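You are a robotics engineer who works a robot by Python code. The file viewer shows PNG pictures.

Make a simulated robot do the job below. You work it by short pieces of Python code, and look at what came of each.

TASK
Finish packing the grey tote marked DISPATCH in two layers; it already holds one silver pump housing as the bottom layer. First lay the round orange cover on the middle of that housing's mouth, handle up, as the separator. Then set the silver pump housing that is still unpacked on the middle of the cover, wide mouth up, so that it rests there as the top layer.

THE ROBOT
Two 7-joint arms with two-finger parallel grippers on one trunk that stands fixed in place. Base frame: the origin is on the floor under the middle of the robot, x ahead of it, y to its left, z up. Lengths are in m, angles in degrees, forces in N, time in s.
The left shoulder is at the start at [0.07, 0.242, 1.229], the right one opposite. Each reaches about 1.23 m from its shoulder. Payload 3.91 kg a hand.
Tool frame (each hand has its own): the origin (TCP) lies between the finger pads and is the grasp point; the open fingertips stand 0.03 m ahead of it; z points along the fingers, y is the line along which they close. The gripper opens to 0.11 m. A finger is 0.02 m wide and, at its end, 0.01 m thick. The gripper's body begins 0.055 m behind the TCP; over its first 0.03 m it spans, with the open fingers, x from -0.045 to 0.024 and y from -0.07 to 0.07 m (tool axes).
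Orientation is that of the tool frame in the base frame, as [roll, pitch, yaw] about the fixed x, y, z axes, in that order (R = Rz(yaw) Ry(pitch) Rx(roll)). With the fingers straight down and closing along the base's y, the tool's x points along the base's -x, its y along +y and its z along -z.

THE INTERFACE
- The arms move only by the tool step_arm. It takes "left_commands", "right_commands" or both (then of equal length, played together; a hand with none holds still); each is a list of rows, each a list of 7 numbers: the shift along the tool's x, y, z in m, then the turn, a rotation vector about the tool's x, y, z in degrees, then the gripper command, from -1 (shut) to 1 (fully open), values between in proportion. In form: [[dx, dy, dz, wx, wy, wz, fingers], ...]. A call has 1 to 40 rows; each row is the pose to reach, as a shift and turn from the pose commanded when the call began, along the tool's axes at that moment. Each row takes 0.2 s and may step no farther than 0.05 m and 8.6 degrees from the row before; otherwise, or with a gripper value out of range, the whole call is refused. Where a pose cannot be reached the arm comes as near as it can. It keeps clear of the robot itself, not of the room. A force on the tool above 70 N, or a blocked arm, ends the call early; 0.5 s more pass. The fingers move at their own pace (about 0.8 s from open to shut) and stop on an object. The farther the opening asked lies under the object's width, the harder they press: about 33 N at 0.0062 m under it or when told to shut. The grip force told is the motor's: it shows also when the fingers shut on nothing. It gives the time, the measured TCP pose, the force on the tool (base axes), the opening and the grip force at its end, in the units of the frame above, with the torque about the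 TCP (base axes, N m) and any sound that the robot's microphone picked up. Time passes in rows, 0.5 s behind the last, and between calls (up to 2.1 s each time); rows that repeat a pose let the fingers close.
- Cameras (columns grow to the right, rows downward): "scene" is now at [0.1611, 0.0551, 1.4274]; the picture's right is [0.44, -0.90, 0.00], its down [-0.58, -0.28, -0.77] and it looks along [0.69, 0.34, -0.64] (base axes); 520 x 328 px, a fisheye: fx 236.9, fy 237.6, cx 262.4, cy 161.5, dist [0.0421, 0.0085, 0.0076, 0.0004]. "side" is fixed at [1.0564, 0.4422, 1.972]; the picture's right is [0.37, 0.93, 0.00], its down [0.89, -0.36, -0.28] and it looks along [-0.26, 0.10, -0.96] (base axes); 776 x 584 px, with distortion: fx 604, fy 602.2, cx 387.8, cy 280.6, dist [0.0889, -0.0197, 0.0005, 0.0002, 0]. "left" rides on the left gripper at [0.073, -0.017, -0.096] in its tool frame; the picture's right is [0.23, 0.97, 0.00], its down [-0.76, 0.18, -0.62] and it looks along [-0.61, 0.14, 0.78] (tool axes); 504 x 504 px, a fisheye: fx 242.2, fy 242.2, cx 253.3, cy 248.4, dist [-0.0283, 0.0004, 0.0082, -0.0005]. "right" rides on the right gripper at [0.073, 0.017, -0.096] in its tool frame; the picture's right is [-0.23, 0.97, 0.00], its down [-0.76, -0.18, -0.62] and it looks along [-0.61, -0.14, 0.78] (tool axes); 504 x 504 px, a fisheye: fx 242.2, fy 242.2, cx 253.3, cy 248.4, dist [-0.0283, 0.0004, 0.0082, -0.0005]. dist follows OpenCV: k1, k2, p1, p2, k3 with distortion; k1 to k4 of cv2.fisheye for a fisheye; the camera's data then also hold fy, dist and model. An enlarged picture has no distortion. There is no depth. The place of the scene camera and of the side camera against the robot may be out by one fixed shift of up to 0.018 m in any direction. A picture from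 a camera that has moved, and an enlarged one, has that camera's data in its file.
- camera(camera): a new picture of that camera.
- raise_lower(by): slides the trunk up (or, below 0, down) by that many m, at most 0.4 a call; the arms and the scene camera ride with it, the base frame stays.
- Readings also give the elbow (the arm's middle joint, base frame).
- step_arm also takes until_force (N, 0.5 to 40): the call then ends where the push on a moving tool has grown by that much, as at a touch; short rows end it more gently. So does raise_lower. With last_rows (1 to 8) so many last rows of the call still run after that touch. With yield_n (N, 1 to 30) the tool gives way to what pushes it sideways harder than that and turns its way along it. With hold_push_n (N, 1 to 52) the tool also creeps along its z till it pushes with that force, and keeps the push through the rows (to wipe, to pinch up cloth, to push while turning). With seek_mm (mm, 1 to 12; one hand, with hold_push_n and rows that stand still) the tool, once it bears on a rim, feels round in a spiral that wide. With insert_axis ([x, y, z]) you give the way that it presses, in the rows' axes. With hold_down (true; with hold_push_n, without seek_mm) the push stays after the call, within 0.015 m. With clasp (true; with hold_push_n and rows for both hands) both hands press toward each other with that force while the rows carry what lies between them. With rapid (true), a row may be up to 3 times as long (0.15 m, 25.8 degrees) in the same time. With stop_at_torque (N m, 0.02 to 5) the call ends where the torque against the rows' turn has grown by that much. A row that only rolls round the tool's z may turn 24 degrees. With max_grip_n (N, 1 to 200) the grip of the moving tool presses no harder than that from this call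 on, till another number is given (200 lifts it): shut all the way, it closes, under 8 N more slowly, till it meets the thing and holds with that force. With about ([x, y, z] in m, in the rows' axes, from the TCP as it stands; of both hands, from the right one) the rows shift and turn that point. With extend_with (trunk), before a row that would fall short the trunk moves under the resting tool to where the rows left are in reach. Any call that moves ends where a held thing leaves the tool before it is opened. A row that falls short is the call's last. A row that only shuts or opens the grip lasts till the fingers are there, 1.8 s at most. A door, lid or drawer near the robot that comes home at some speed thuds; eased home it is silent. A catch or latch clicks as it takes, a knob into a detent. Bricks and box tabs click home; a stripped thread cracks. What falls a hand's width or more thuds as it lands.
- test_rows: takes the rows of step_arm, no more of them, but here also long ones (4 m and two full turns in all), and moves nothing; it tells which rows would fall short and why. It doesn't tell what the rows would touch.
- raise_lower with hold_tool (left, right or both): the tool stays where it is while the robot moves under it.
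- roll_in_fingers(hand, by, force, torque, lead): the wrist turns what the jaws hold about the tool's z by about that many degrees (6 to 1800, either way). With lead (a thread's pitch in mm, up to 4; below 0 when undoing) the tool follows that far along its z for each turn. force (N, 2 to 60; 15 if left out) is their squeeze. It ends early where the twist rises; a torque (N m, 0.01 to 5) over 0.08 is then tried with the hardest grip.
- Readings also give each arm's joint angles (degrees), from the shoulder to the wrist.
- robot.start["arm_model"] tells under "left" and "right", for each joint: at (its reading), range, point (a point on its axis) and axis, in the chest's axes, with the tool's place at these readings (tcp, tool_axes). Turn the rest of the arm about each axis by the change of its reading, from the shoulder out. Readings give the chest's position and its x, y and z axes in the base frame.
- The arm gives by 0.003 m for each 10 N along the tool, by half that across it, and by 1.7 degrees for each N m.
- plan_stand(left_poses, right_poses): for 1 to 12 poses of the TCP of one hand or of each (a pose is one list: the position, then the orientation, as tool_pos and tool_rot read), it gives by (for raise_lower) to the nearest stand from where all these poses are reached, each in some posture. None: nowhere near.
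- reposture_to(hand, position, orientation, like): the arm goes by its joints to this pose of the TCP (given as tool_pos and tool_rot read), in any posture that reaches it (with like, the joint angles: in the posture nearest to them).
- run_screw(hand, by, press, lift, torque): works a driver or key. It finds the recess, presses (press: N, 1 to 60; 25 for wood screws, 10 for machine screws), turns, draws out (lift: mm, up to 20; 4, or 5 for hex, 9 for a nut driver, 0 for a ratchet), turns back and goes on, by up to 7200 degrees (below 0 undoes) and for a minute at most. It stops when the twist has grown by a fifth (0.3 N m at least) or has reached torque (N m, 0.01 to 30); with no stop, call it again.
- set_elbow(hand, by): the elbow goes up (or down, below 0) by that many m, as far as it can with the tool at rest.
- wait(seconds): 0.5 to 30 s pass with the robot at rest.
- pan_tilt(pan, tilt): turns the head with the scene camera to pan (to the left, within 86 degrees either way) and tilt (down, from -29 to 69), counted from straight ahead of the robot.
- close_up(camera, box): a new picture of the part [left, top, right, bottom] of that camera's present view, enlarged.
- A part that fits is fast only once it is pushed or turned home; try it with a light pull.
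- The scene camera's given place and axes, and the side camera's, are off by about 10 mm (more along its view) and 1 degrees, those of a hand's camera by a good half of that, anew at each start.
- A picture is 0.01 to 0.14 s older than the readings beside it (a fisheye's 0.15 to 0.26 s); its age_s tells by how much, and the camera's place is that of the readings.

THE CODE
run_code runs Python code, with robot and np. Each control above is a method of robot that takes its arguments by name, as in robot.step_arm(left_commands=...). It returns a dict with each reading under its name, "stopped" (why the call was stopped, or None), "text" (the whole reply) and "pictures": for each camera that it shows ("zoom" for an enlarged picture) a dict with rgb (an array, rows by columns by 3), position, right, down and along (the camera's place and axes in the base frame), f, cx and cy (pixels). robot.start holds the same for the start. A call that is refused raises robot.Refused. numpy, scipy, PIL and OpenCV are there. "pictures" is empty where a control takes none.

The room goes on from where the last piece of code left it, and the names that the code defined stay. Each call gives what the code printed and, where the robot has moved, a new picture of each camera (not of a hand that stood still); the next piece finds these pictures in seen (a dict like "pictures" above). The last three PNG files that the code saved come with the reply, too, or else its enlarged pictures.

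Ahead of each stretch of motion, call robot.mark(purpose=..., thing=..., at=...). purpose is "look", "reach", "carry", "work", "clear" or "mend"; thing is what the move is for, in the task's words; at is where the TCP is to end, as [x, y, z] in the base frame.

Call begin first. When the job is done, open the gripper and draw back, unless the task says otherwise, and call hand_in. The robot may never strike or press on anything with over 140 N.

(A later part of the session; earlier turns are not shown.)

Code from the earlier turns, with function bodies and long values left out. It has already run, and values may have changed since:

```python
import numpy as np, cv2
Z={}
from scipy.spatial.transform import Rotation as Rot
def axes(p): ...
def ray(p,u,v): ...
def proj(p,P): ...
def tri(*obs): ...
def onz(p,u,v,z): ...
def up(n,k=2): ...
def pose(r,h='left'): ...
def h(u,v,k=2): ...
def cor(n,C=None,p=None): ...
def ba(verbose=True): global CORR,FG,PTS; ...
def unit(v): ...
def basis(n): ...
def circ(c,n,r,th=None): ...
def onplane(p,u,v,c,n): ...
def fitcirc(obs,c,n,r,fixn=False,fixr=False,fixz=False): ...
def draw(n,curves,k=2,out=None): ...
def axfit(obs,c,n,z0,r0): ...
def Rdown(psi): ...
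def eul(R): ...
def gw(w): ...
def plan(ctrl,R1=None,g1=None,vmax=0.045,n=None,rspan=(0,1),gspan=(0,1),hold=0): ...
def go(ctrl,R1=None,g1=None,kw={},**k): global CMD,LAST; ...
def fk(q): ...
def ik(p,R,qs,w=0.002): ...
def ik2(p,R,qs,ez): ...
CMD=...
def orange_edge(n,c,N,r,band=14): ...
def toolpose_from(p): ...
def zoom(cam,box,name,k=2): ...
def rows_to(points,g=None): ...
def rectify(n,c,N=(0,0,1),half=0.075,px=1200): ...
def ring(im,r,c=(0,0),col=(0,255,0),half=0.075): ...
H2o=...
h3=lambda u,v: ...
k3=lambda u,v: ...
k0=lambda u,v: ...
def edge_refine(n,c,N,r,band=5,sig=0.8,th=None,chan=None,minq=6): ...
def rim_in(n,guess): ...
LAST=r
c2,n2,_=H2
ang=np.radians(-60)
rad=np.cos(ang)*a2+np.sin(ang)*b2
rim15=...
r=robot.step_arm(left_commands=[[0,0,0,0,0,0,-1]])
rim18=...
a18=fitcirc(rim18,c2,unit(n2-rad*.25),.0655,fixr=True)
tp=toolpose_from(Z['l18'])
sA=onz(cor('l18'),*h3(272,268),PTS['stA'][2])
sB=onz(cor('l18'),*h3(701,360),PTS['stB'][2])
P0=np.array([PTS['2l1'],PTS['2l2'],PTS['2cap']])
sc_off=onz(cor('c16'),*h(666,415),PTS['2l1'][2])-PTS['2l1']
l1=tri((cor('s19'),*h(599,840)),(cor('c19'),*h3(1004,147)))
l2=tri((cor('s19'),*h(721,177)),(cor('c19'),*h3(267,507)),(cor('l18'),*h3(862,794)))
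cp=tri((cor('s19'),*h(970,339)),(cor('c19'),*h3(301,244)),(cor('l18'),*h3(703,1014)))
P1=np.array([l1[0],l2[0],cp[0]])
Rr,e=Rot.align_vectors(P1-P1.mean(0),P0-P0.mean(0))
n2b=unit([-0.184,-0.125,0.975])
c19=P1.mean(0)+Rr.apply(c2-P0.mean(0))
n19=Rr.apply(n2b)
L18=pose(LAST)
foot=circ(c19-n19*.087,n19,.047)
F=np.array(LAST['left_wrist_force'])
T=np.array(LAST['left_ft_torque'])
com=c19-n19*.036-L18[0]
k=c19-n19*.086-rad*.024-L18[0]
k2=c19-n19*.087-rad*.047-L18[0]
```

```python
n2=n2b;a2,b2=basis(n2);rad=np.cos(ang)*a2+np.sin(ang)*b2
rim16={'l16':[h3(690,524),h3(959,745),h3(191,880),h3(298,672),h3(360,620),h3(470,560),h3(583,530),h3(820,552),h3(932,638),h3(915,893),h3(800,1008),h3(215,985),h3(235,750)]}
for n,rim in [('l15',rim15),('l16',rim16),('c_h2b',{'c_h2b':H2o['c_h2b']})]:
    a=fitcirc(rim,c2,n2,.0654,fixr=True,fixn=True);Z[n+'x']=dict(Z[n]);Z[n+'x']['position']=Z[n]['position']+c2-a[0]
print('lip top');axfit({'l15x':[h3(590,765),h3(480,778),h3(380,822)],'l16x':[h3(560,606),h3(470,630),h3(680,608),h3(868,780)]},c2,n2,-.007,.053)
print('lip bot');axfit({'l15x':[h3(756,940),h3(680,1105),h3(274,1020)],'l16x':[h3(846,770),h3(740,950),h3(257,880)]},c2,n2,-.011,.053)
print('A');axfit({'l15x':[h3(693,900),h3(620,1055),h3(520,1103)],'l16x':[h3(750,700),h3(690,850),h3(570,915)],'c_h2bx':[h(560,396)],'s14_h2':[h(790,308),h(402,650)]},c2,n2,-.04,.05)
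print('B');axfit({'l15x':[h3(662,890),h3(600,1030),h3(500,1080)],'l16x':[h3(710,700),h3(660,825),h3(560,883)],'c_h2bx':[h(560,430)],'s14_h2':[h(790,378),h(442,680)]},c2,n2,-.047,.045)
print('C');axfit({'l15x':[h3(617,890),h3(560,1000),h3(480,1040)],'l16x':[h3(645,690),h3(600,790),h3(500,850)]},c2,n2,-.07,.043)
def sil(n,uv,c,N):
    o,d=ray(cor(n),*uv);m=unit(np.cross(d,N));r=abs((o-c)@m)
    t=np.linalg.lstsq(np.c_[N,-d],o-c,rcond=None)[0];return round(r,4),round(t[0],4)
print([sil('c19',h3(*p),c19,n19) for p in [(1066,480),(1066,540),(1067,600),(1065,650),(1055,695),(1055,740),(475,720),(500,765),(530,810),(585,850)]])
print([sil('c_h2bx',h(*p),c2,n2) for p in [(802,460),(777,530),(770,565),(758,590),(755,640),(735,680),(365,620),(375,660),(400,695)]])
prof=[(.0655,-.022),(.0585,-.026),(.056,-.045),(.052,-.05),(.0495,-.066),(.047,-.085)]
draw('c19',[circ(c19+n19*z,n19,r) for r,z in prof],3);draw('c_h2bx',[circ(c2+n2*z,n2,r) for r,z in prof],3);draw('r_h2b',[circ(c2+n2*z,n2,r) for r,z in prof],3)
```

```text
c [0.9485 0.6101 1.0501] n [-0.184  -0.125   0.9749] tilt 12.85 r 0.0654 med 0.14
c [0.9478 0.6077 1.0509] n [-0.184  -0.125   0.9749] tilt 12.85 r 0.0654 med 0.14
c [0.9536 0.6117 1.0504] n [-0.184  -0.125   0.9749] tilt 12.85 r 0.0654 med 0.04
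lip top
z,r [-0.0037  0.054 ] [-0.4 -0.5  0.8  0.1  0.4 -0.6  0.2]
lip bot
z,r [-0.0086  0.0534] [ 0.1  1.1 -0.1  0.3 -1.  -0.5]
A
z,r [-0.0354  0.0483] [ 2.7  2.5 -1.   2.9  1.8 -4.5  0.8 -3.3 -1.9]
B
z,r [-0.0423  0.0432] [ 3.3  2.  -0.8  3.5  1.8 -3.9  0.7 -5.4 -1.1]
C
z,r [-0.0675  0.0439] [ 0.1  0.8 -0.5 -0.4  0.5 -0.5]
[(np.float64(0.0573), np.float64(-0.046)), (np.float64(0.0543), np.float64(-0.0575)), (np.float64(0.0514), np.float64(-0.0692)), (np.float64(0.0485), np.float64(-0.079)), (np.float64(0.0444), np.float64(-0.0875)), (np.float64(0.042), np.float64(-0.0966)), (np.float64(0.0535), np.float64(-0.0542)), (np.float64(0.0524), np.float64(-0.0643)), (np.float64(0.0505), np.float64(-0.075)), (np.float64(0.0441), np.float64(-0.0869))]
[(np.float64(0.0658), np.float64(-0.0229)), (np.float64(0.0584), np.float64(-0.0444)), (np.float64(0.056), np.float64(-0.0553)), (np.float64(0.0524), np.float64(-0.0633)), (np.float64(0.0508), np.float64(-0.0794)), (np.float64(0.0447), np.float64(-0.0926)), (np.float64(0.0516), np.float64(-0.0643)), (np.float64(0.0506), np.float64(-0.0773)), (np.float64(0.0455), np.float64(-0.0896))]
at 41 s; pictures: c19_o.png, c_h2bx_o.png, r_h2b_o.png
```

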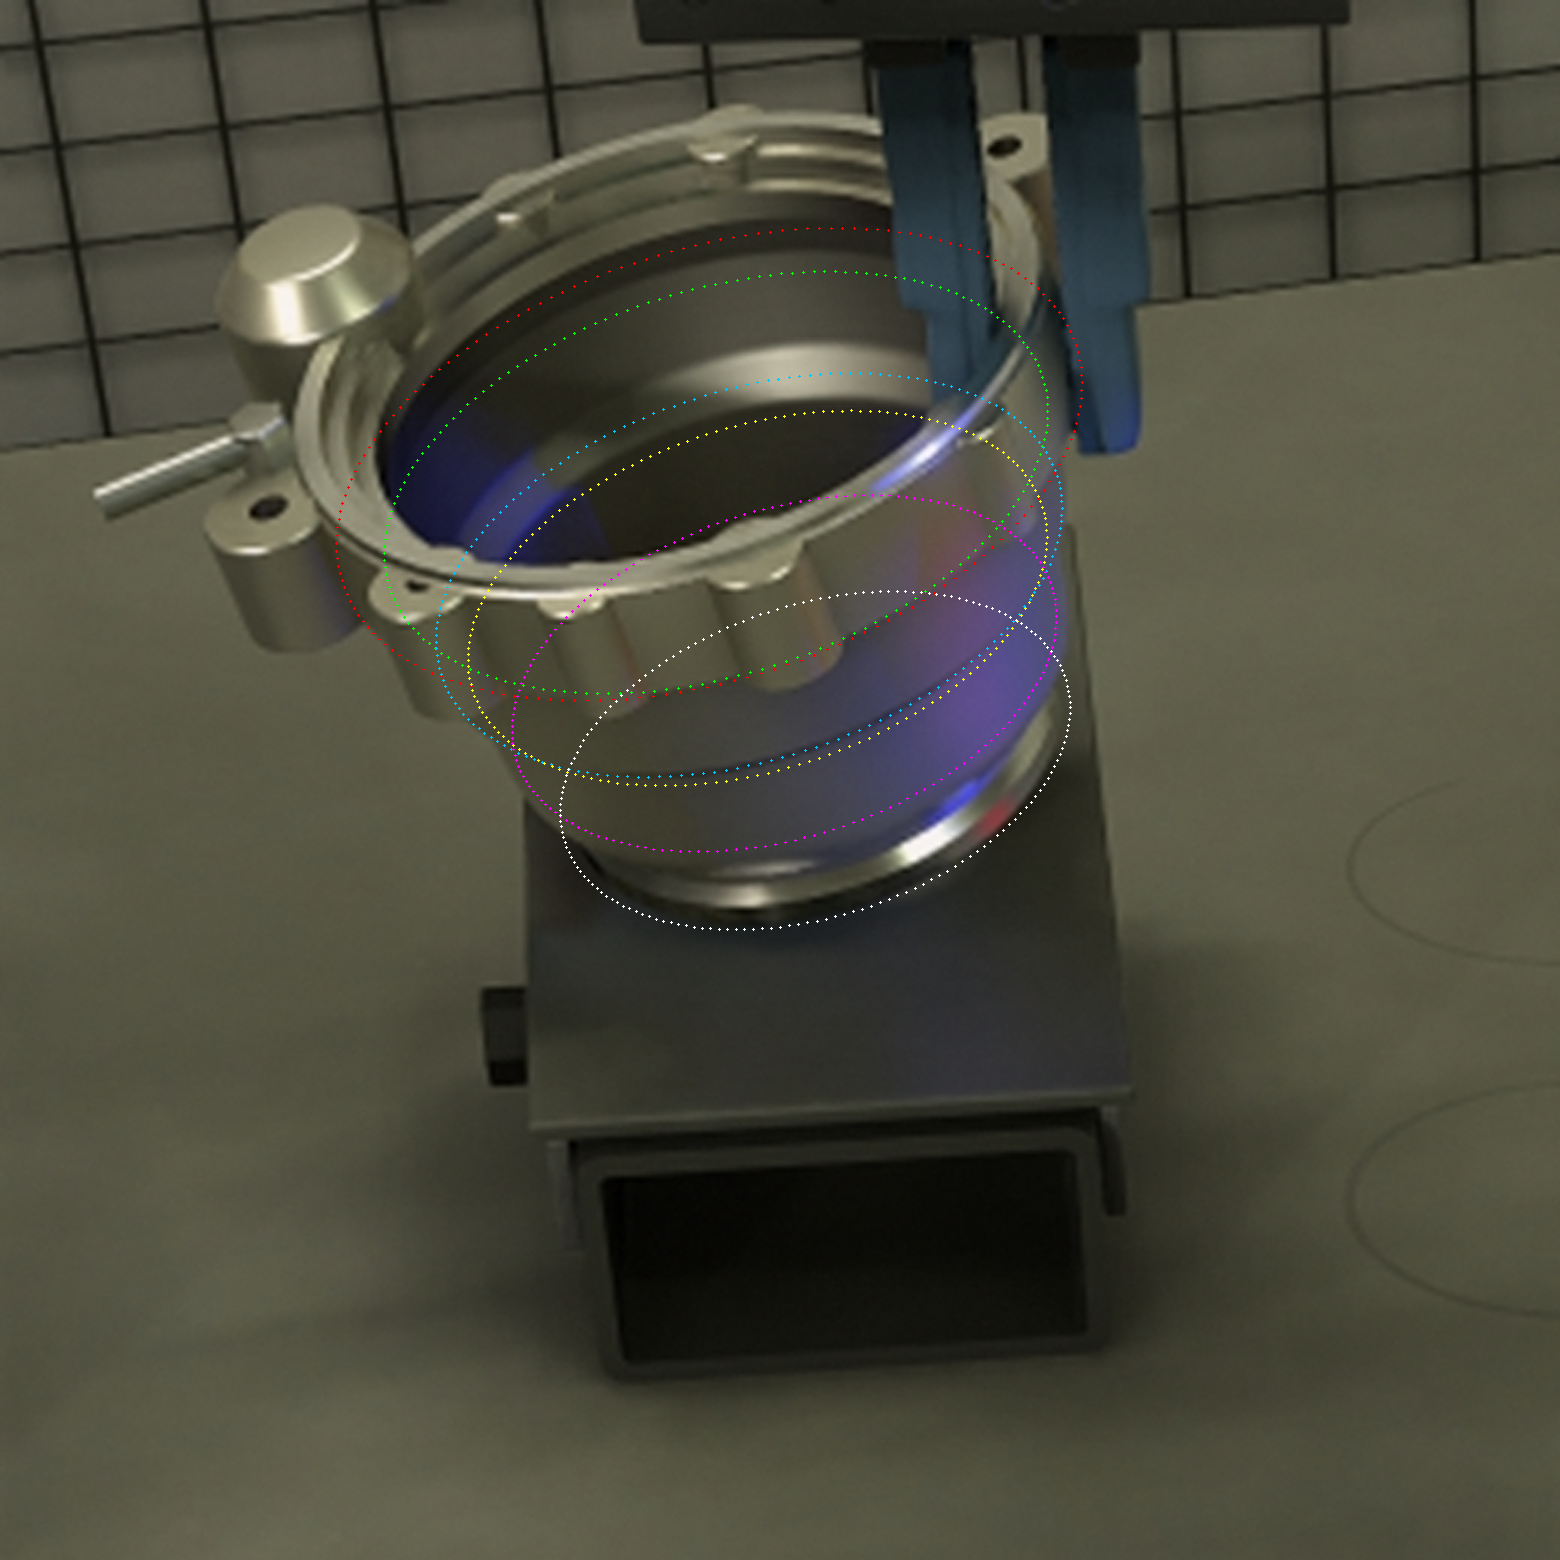

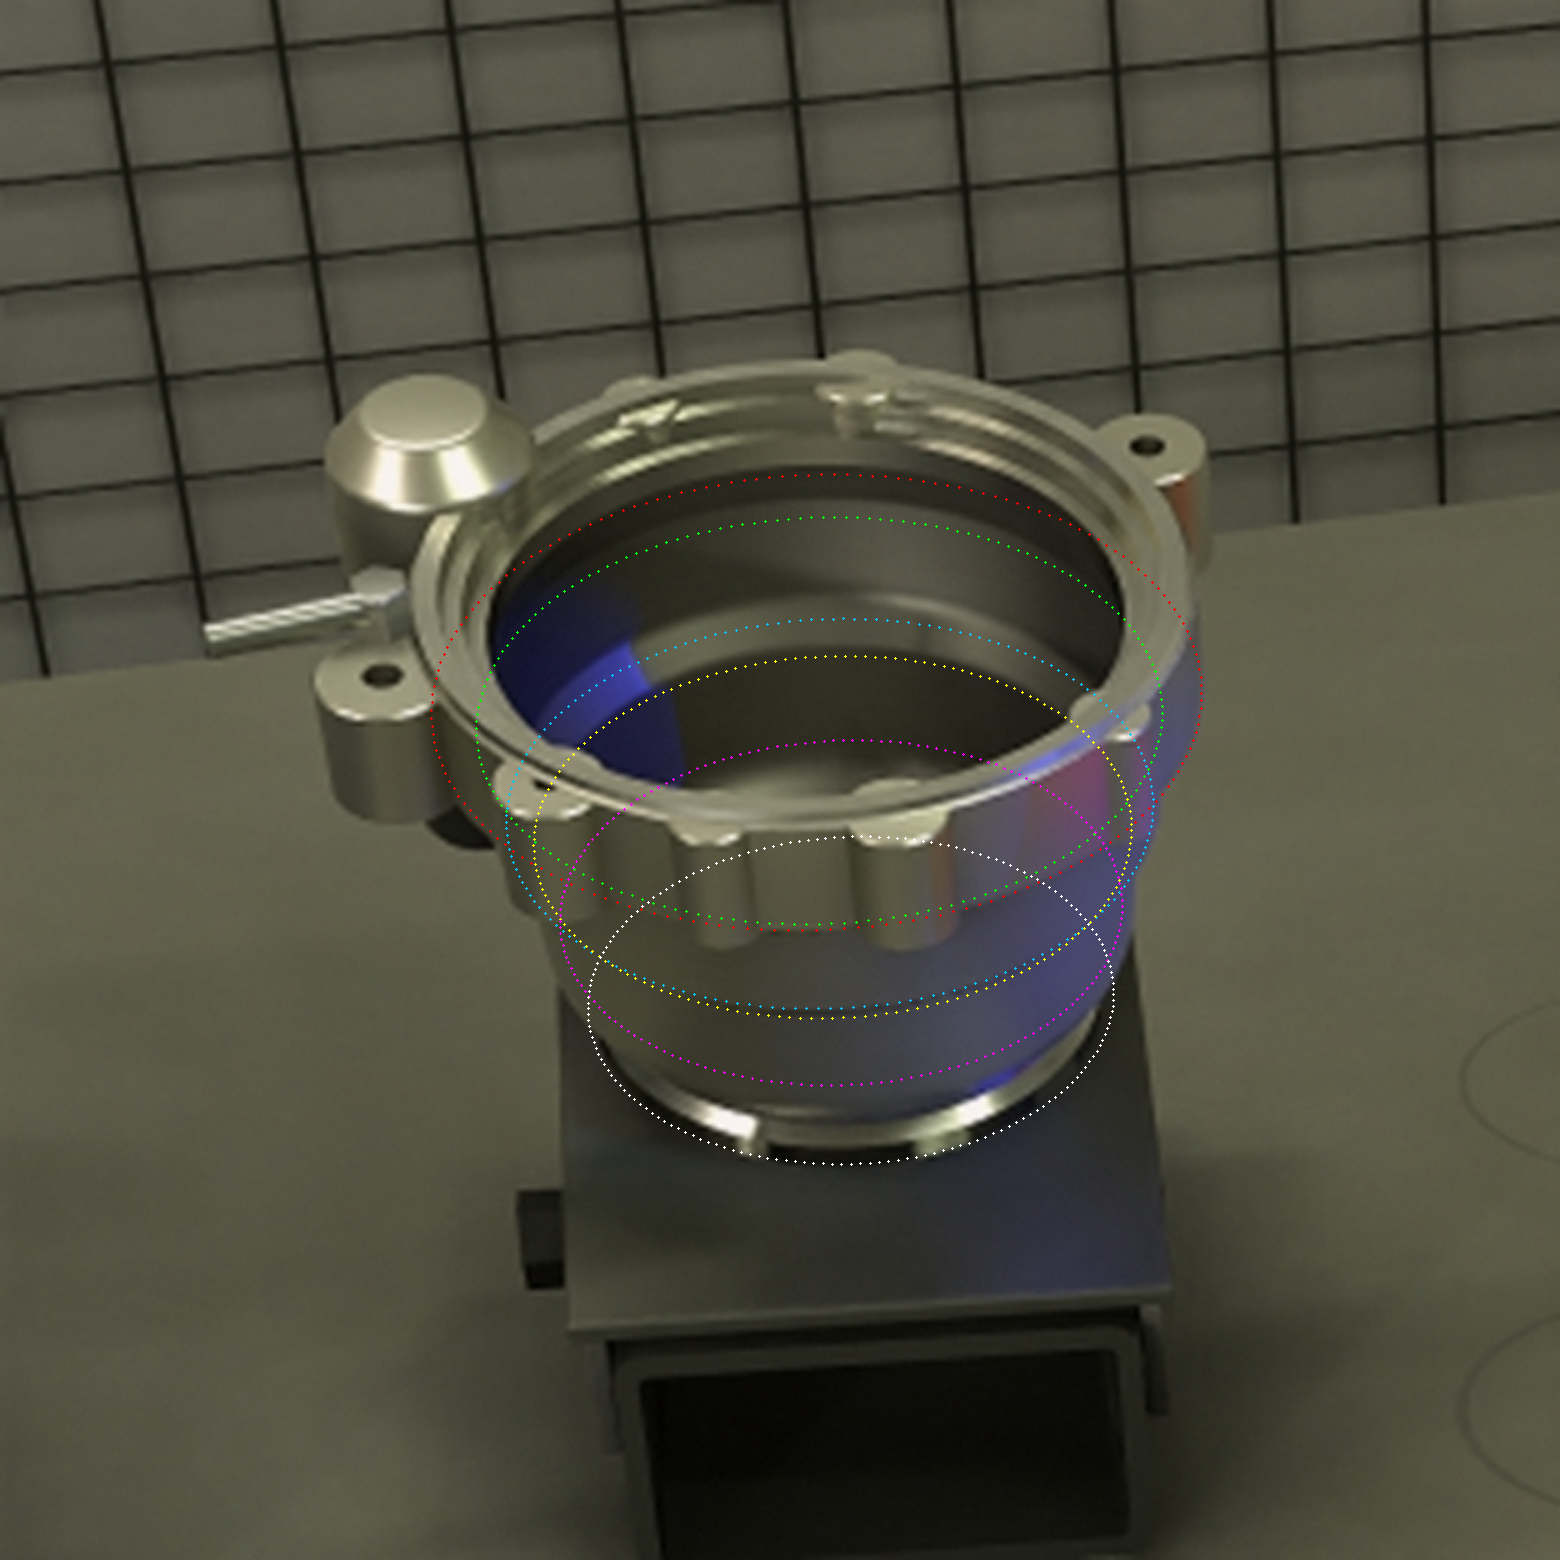

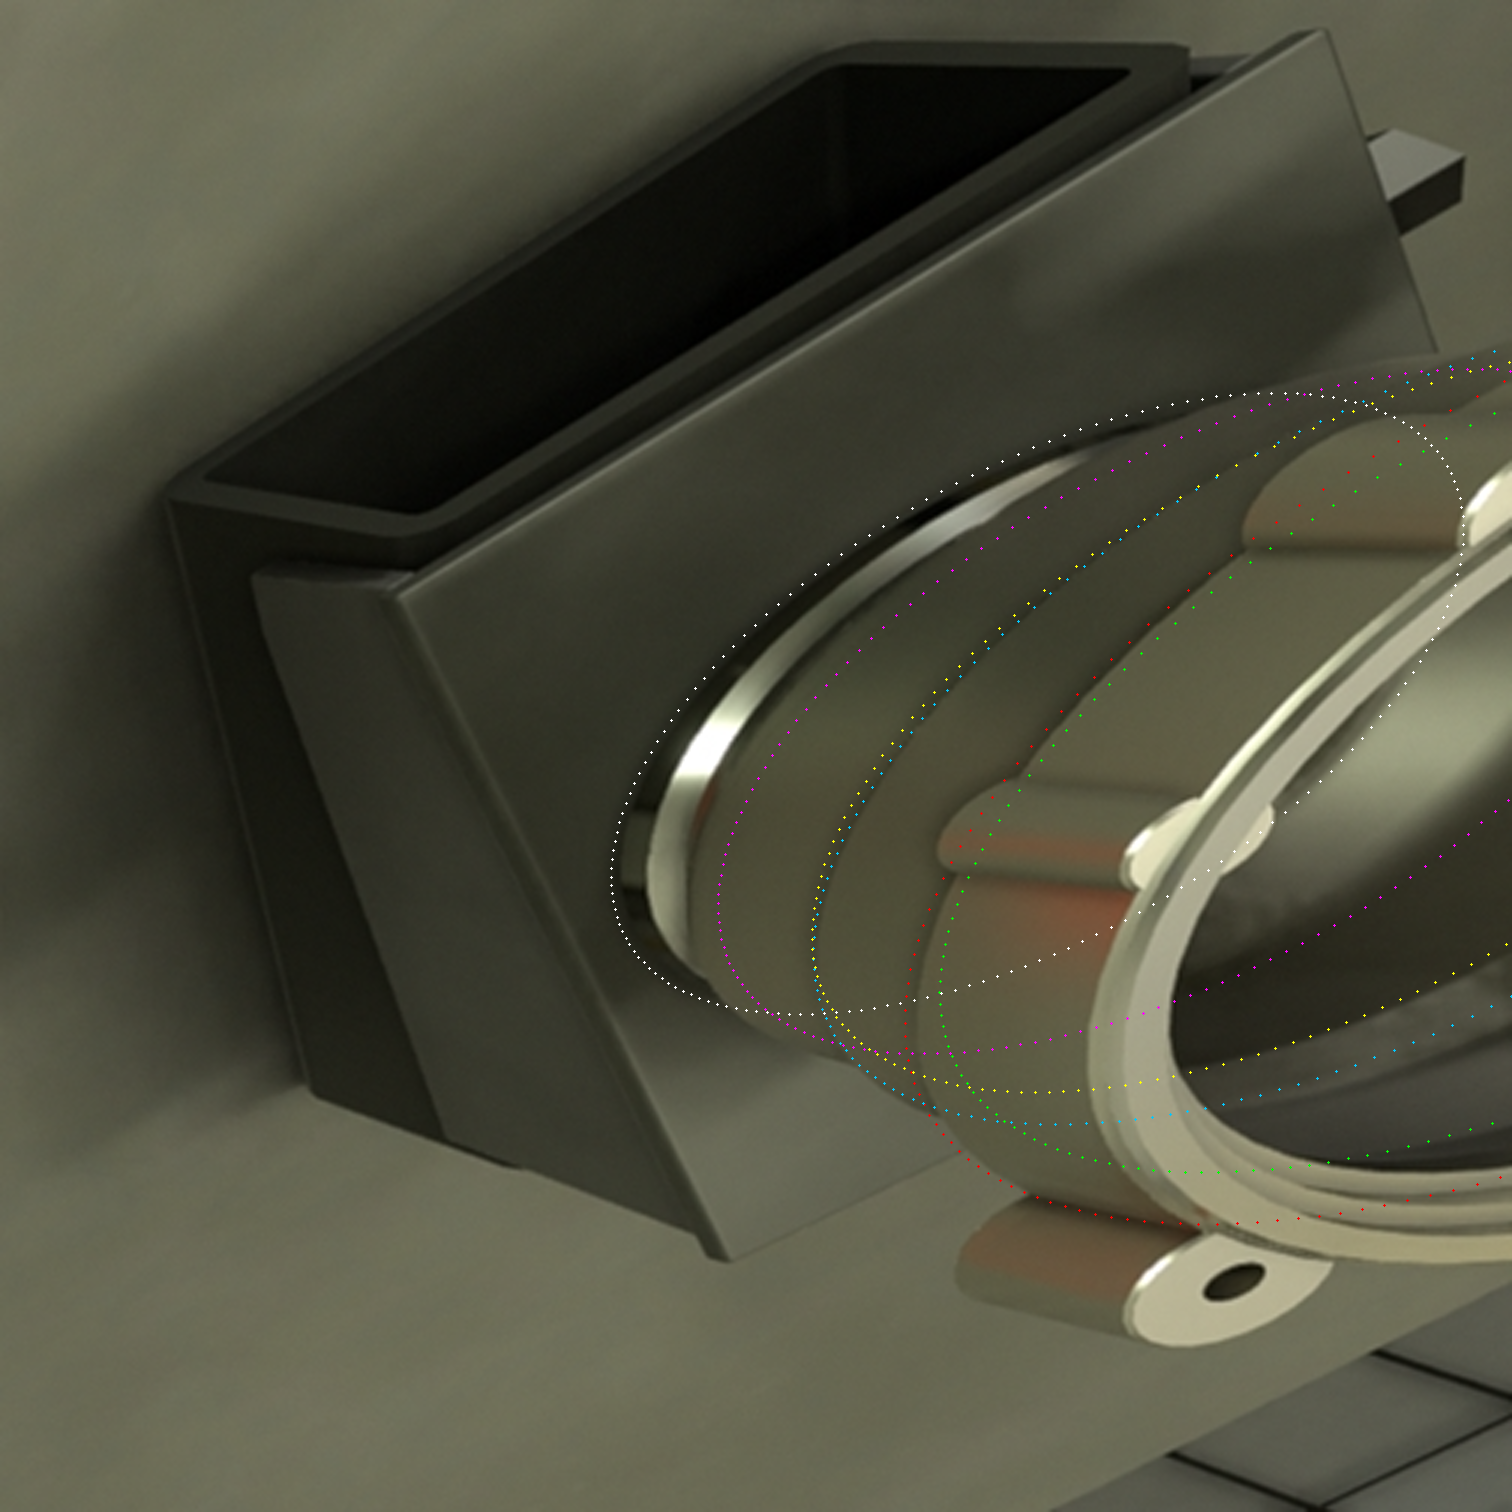

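```python
foot=circ(c19-n19*.087,n19,.045);Pv=foot[((foot-PTS['stA'])@n2).argmin()]
ax=np.cross(n19,n2);Rb=Rot.from_rotvec(unit(ax)*np.arcsin(np.linalg.norm(ax)));print(Rb.as_rotvec(degrees=True))
pe=Pv+Rb.apply(L18[0]-Pv);Re=Rb.as_matrix()@L18[1];c2n=Pv+Rb.apply(c19-Pv);print(pe,eul(Re),c2n-c2)
pm=Pv+Rot.from_rotvec(Rb.as_rotvec()/2).apply(L18[0]-Pv)+(CMD[0]-L18[0])/2
robot.mark(purpose='mend',thing='unpacked silver pump housing',at=pe.tolist())
go([2*pm-(CMD[0]+pe)/2,pe],Re,vmax=.008)
L20=pose(LAST);zoom('scene',[198,72,256,130],'c20',2);zoom('side',[420,280,550,425],'s20');zoom('left',[200,100,470,370],'l20',3)
```

```text
[10.6507  4.6924  2.6116]
[0.9831 0.5388 1.0527] [ 168.735    13.1675 -150.4734] [ 0.0065 -0.0145 -0.0005]
7 rows; stopped: None | aim [0.9831 0.5388 1.0527] [ 168.73   13.17 -150.47]
clock: 42.8
left_tool_pos: [0.982, 0.5412, 1.0539]
left_tool_rot: [168.9, 13.2, -150.6]
left_wrist_force: [-2.3, 4.9, 2.4]
left_ft_torque: [0.08, -0.16, -0.06]
left_width: 0.0114
left_finger_force: 33.6
left_joint angles: [86.1, 46.7, -82.1, 66.0, 68.1, -92.5, 48.9]
left_elbow: [0.4669, 0.6123, 1.2218]
right_tool_pos: [0.7928, 0.0305, 1.2569]
right_tool_rot: [-179.8, -0.1, -179.9]
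right_wrist_force: [0.4, 0.0, 0.3]
right_ft_torque: [0.01, -0.01, 0.0]
right_width: 0.11
right_finger_force: 0.1
right_joint angles: [93.3, 20.9, -71.2, 90.3, -87.1, 109.7, -109.7]
right_elbow: [0.5876, -0.4024, 1.2841]
left joints allow a turn about the tool's z of: [220.0, -130.0]
trunk travel left (down, up): [-0.687, 0.253]
chest position: [0.0143, 0.0051, 1.2424]
chest axes: [[0.9999, 0.0003, -0.0109], [-0.0003, 1.0, -0.0033], [0.0109, 0.0033, 0.9999]]
head pan, tilt: [26.2, 39.3]
at 43 s; pictures: scene, left, side, c20.png, s20.png, l20.png
```

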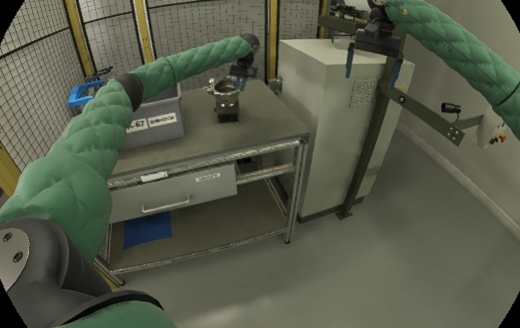

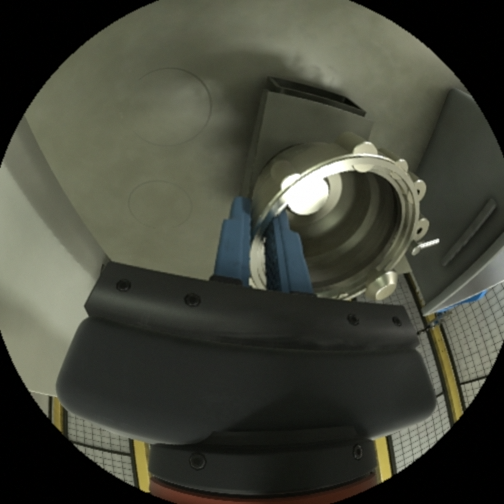

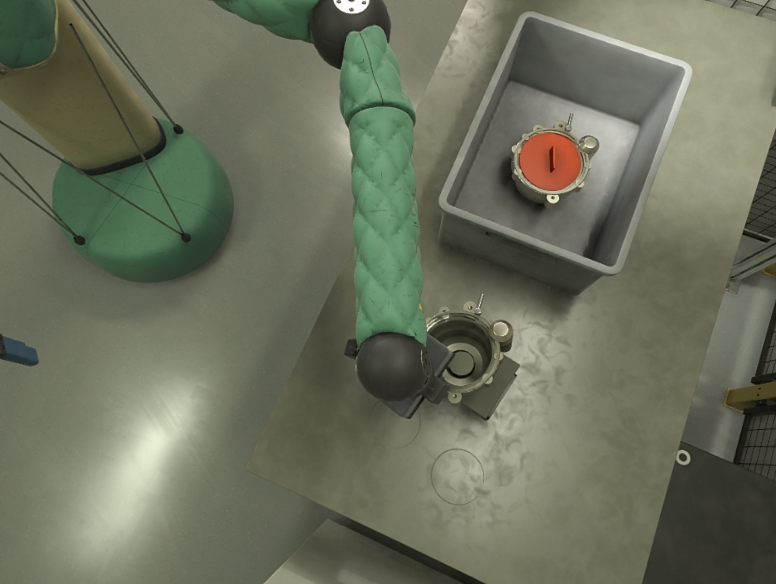

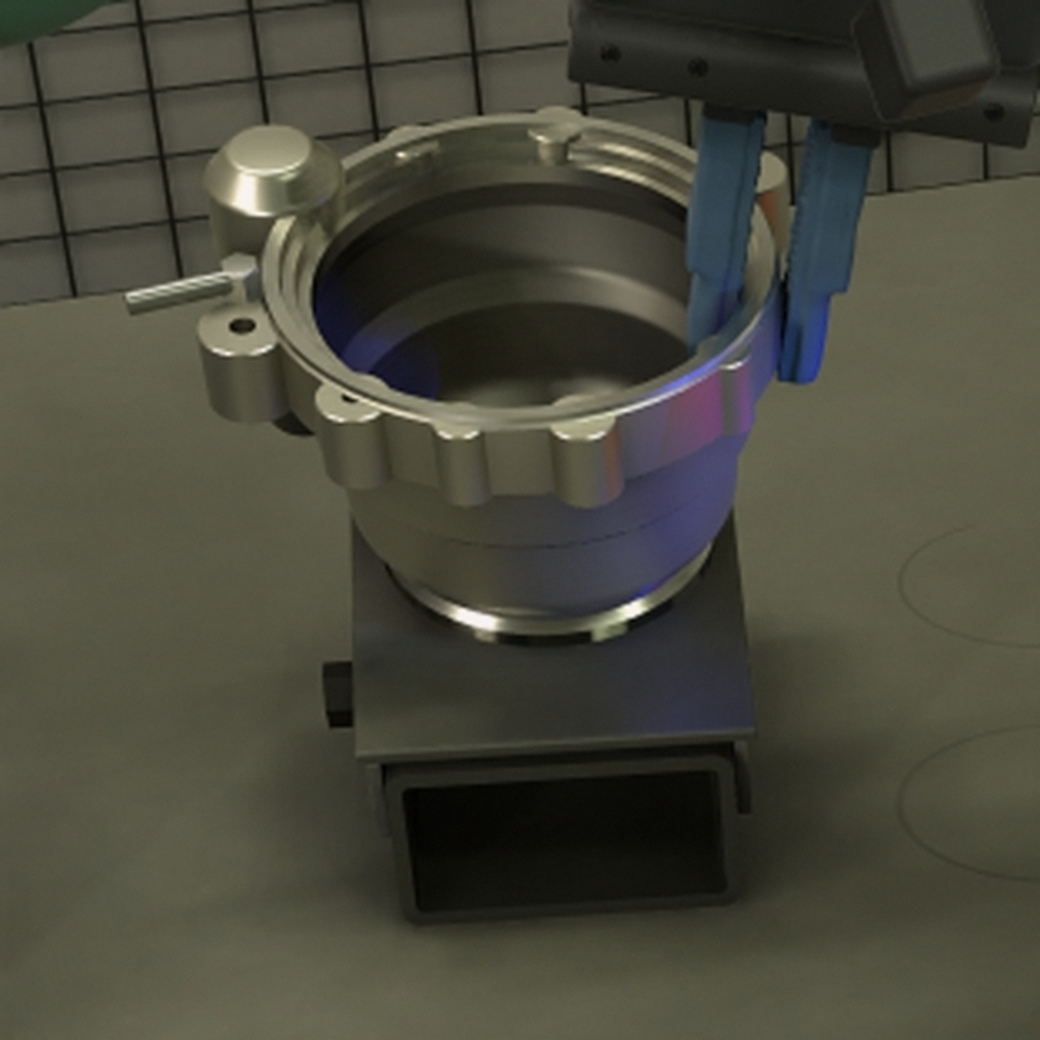

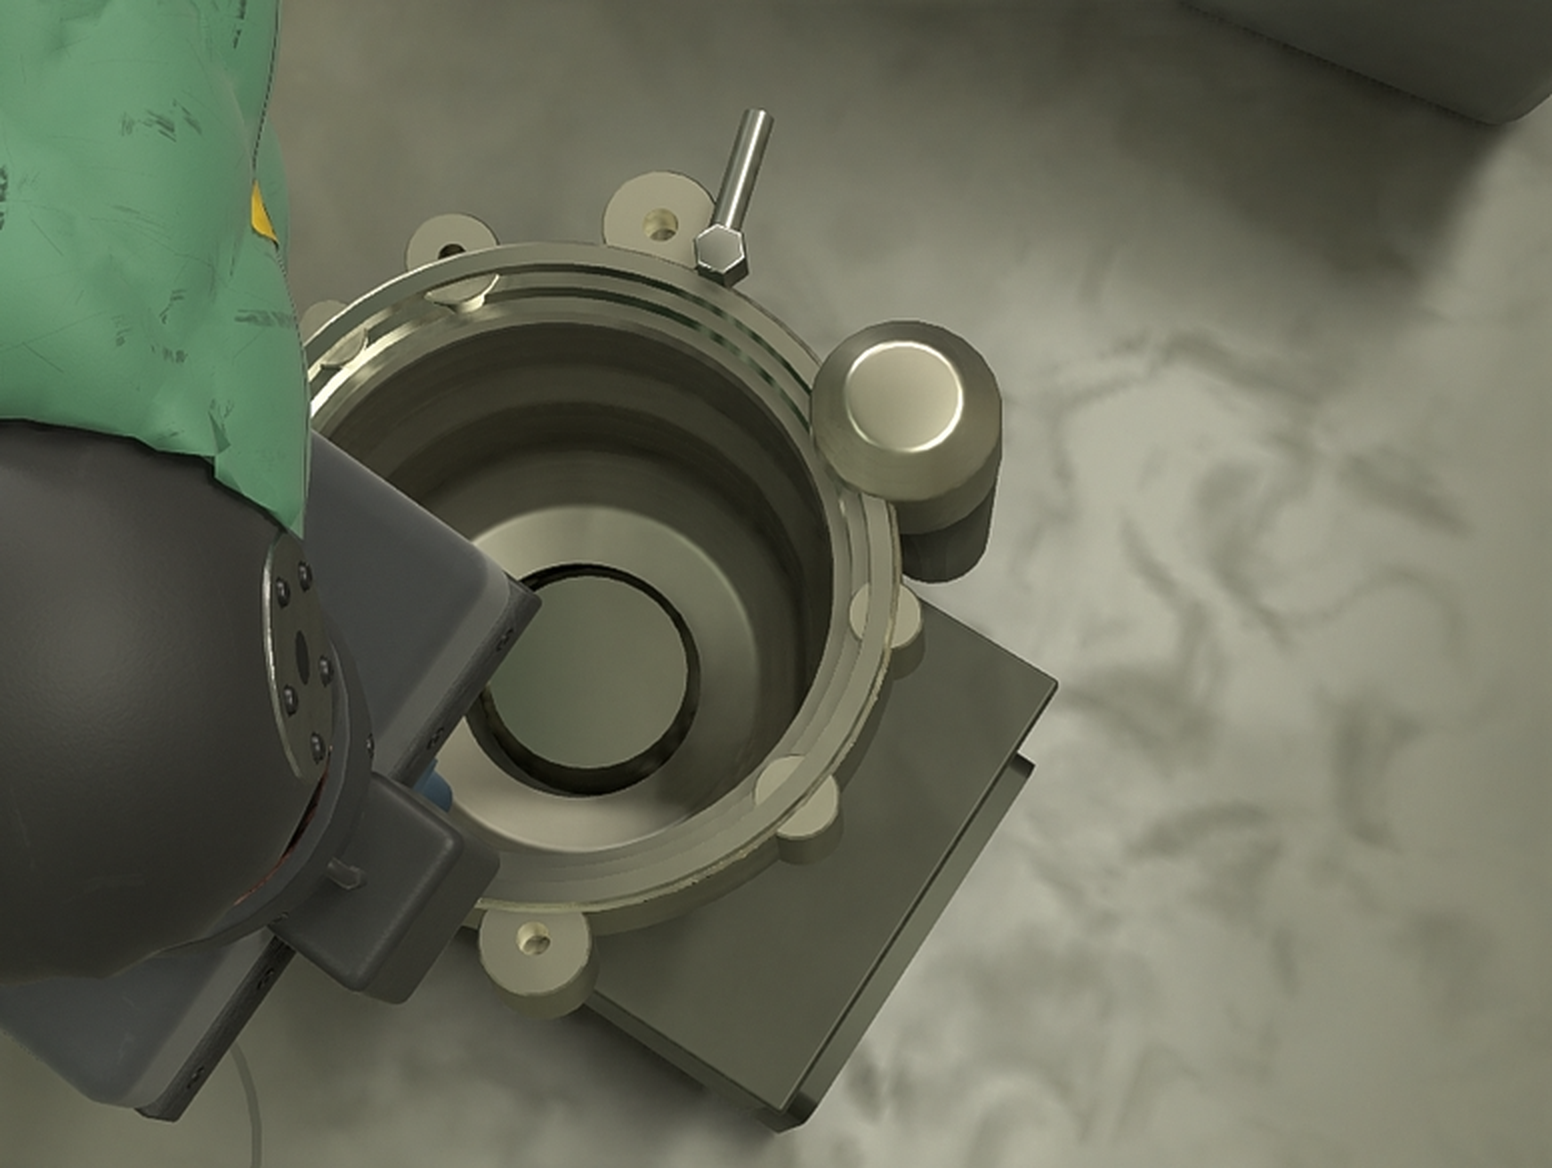

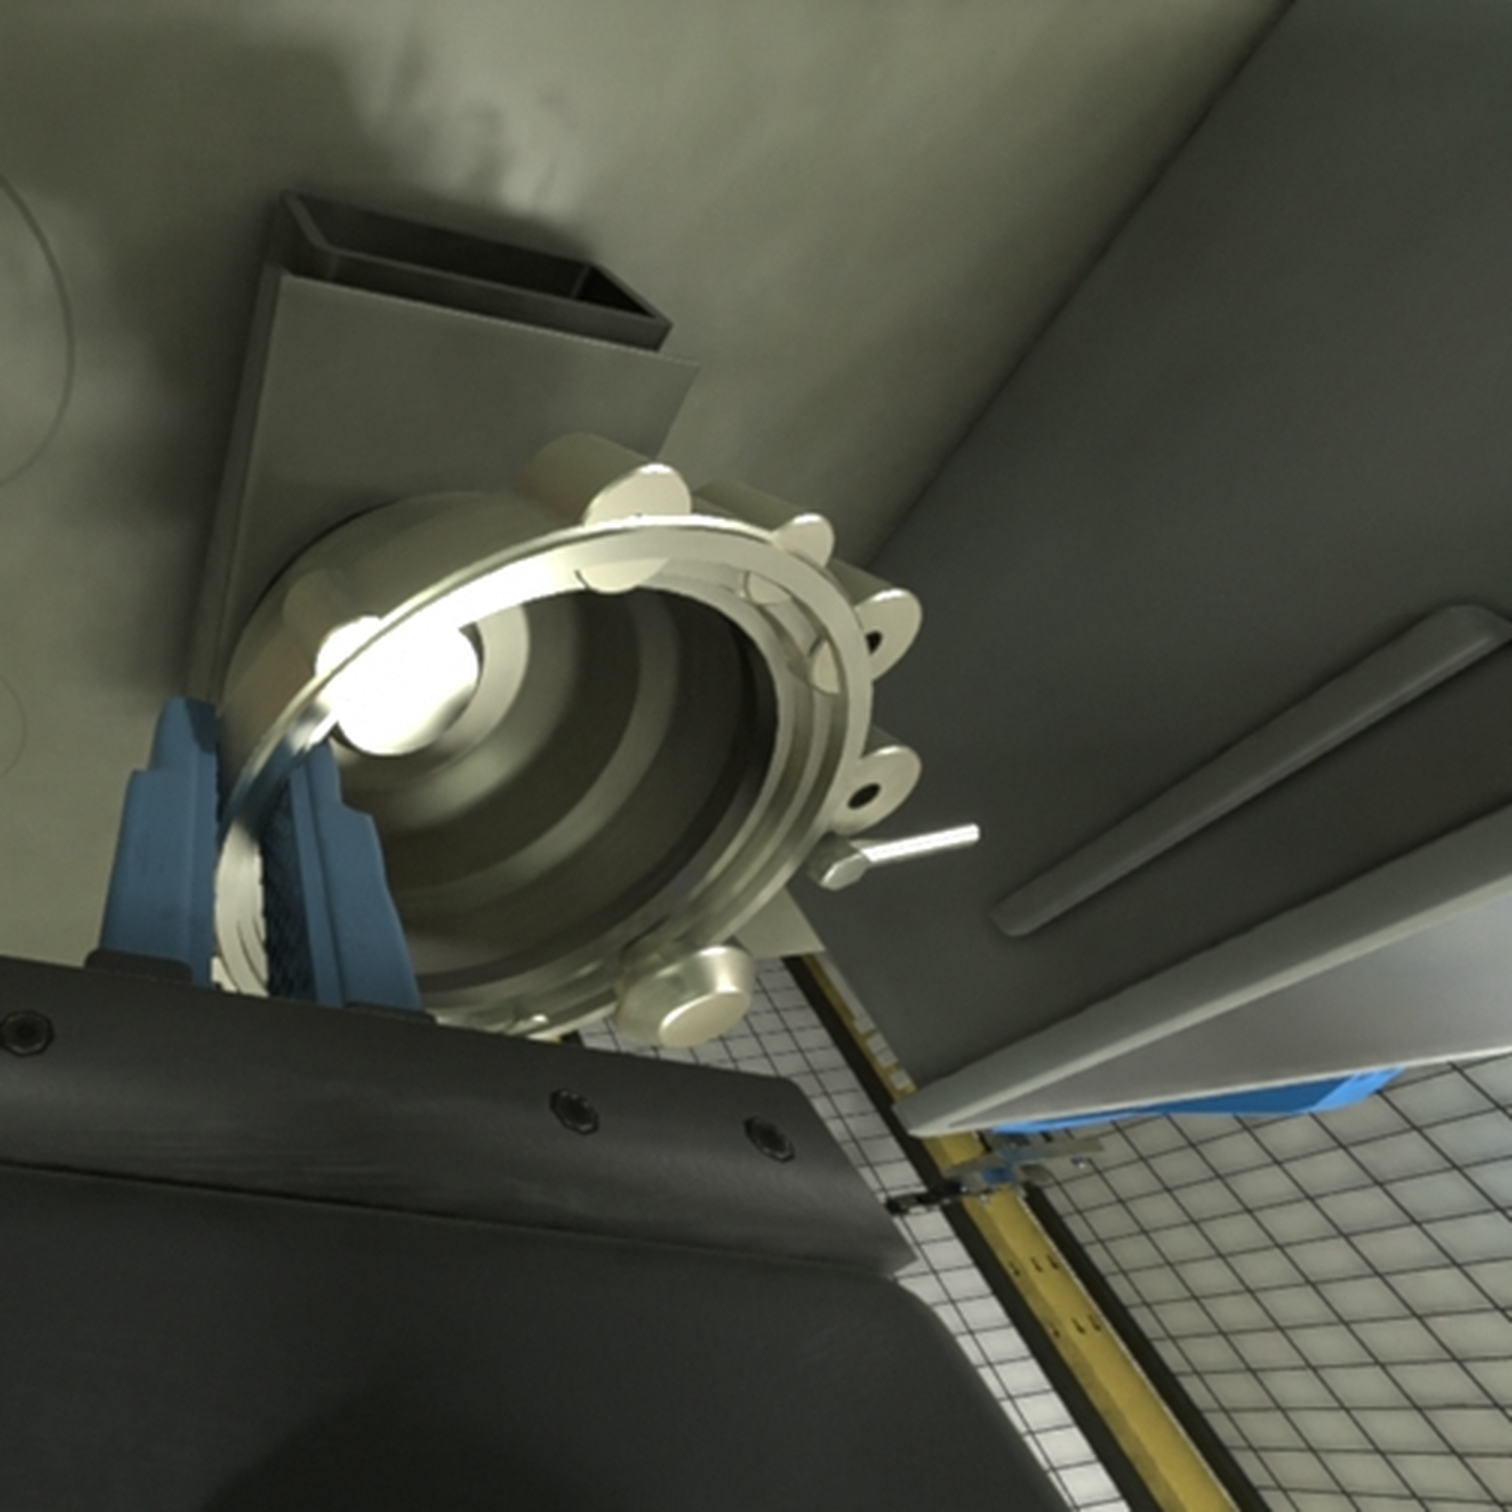

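```python
P2=np.array([onplane(cor('s20'),*uv,P,n2) for uv,P in zip([h(533,938),h(660,225),h(905,396)],P0)]);print(P2-P0)
c2n=c2+(P2-P0).mean(0);print(c2n,'in tool',(c2n-L20[0])@L20[1],n2@L20[1])
xg=unit(L20[1][:,0]-n2*(L20[1][:,0]@n2));radn=np.cross(n2,xg);print(radn,rad)
th=np.radians(17.5);es=np.cos(th)*radn-np.sin(th)*n2;et=-np.sin(th)*radn-np.cos(th)*n2
Rd=np.c_[xg,-es,et];print(np.linalg.det(Rd),eul(Rd))
cg=c2n+[-.0003,.0007,-.001]
print('s now',-(L20[0]-cg)@L20[1][:,1])
pd=cg+.061*es+.020*et;print(pd,(pd-CMD[0])@CMD[1])
ctrl=[pd-et*.035,pd]
g_=CMD[2];CMD[2]=gw(.036)
rows,end,X=plan(ctrl,Rd,vmax=.014,rspan=(0,.7));CMD[2]=g_
rows=[[0,0,0,0,0,0,gw(.036)]]+rows
t=robot.test_rows(left_commands=rows)['text'];print(t)
if 'every row' in t and np.linalg.det(Rd)>0 and radn@rad>.99:
    robot.mark(purpose='mend',thing='unpacked silver pump housing',at=pd.tolist())
    r=robot.step_arm(left_commands=rows);CMD=end;LAST=r;print(r['text'])
    zoom('scene',[200,72,258,130],'c21',2);zoom('left',[200,100,470,370],'l21',3)
```

```text
[[ 0.0057 -0.0146 -0.0008]
 [ 0.0067 -0.0129 -0.0004]
 [ 0.0067 -0.0136 -0.0005]]
[0.9552 0.5945 1.0519] in tool [-0.0022  0.058   0.014 ] [-0.0068  0.1743 -0.9847]
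[ 0.4945 -0.869  -0.0181] [ 0.4915 -0.8707 -0.0189]
1.0 [ 161.4374   12.8086 -150.5925]
s now 0.058511393545805465
[0.9875 0.5545 1.0134] [-0.0023  0.0033  0.0424]
every row is in reach
clock: 45.1
left_tool_pos: [0.9872, 0.5549, 1.0139]
left_tool_rot: [161.6, 12.6, -150.5]
left_wrist_force: [0.2, 0.9, 0.1]
left_ft_torque: [-0.02, -0.01, 0.01]
left_width: 0.0365
left_finger_force: 0.0
left_joint angles: [84.9, 44.4, -84.8, 62.0, 64.0, -94.3, 48.2]
left_elbow: [0.4807, 0.5958, 1.2096]
right_tool_pos: [0.794, 0.0305, 1.2562]
right_tool_rot: [-179.9, -0.1, 180.0]
right_wrist_force: [0.5, 0.0, -0.1]
right_ft_torque: [0.0, -0.04, 0.03]
right_width: 0.11
right_finger_force: 0.0
right_joint angles: [93.4, 20.9, -71.2, 90.3, -87.1, 109.7, -109.6]
right_elbow: [0.5842, -0.4074, 1.2851]
left joints allow a turn about the tool's z of: [220.0, -130.0]
trunk travel left (down, up): [-0.687, 0.253]
chest position: [0.0142, 0.0021, 1.2413]
chest axes: [[0.9999, -0.0001, -0.0118], [0.0001, 1.0, -0.0027], [0.0118, 0.0027, 0.9999]]
head pan, tilt: [26.2, 39.3]
at 45 s; pictures: scene, left, side, c21.png, l21.png
```

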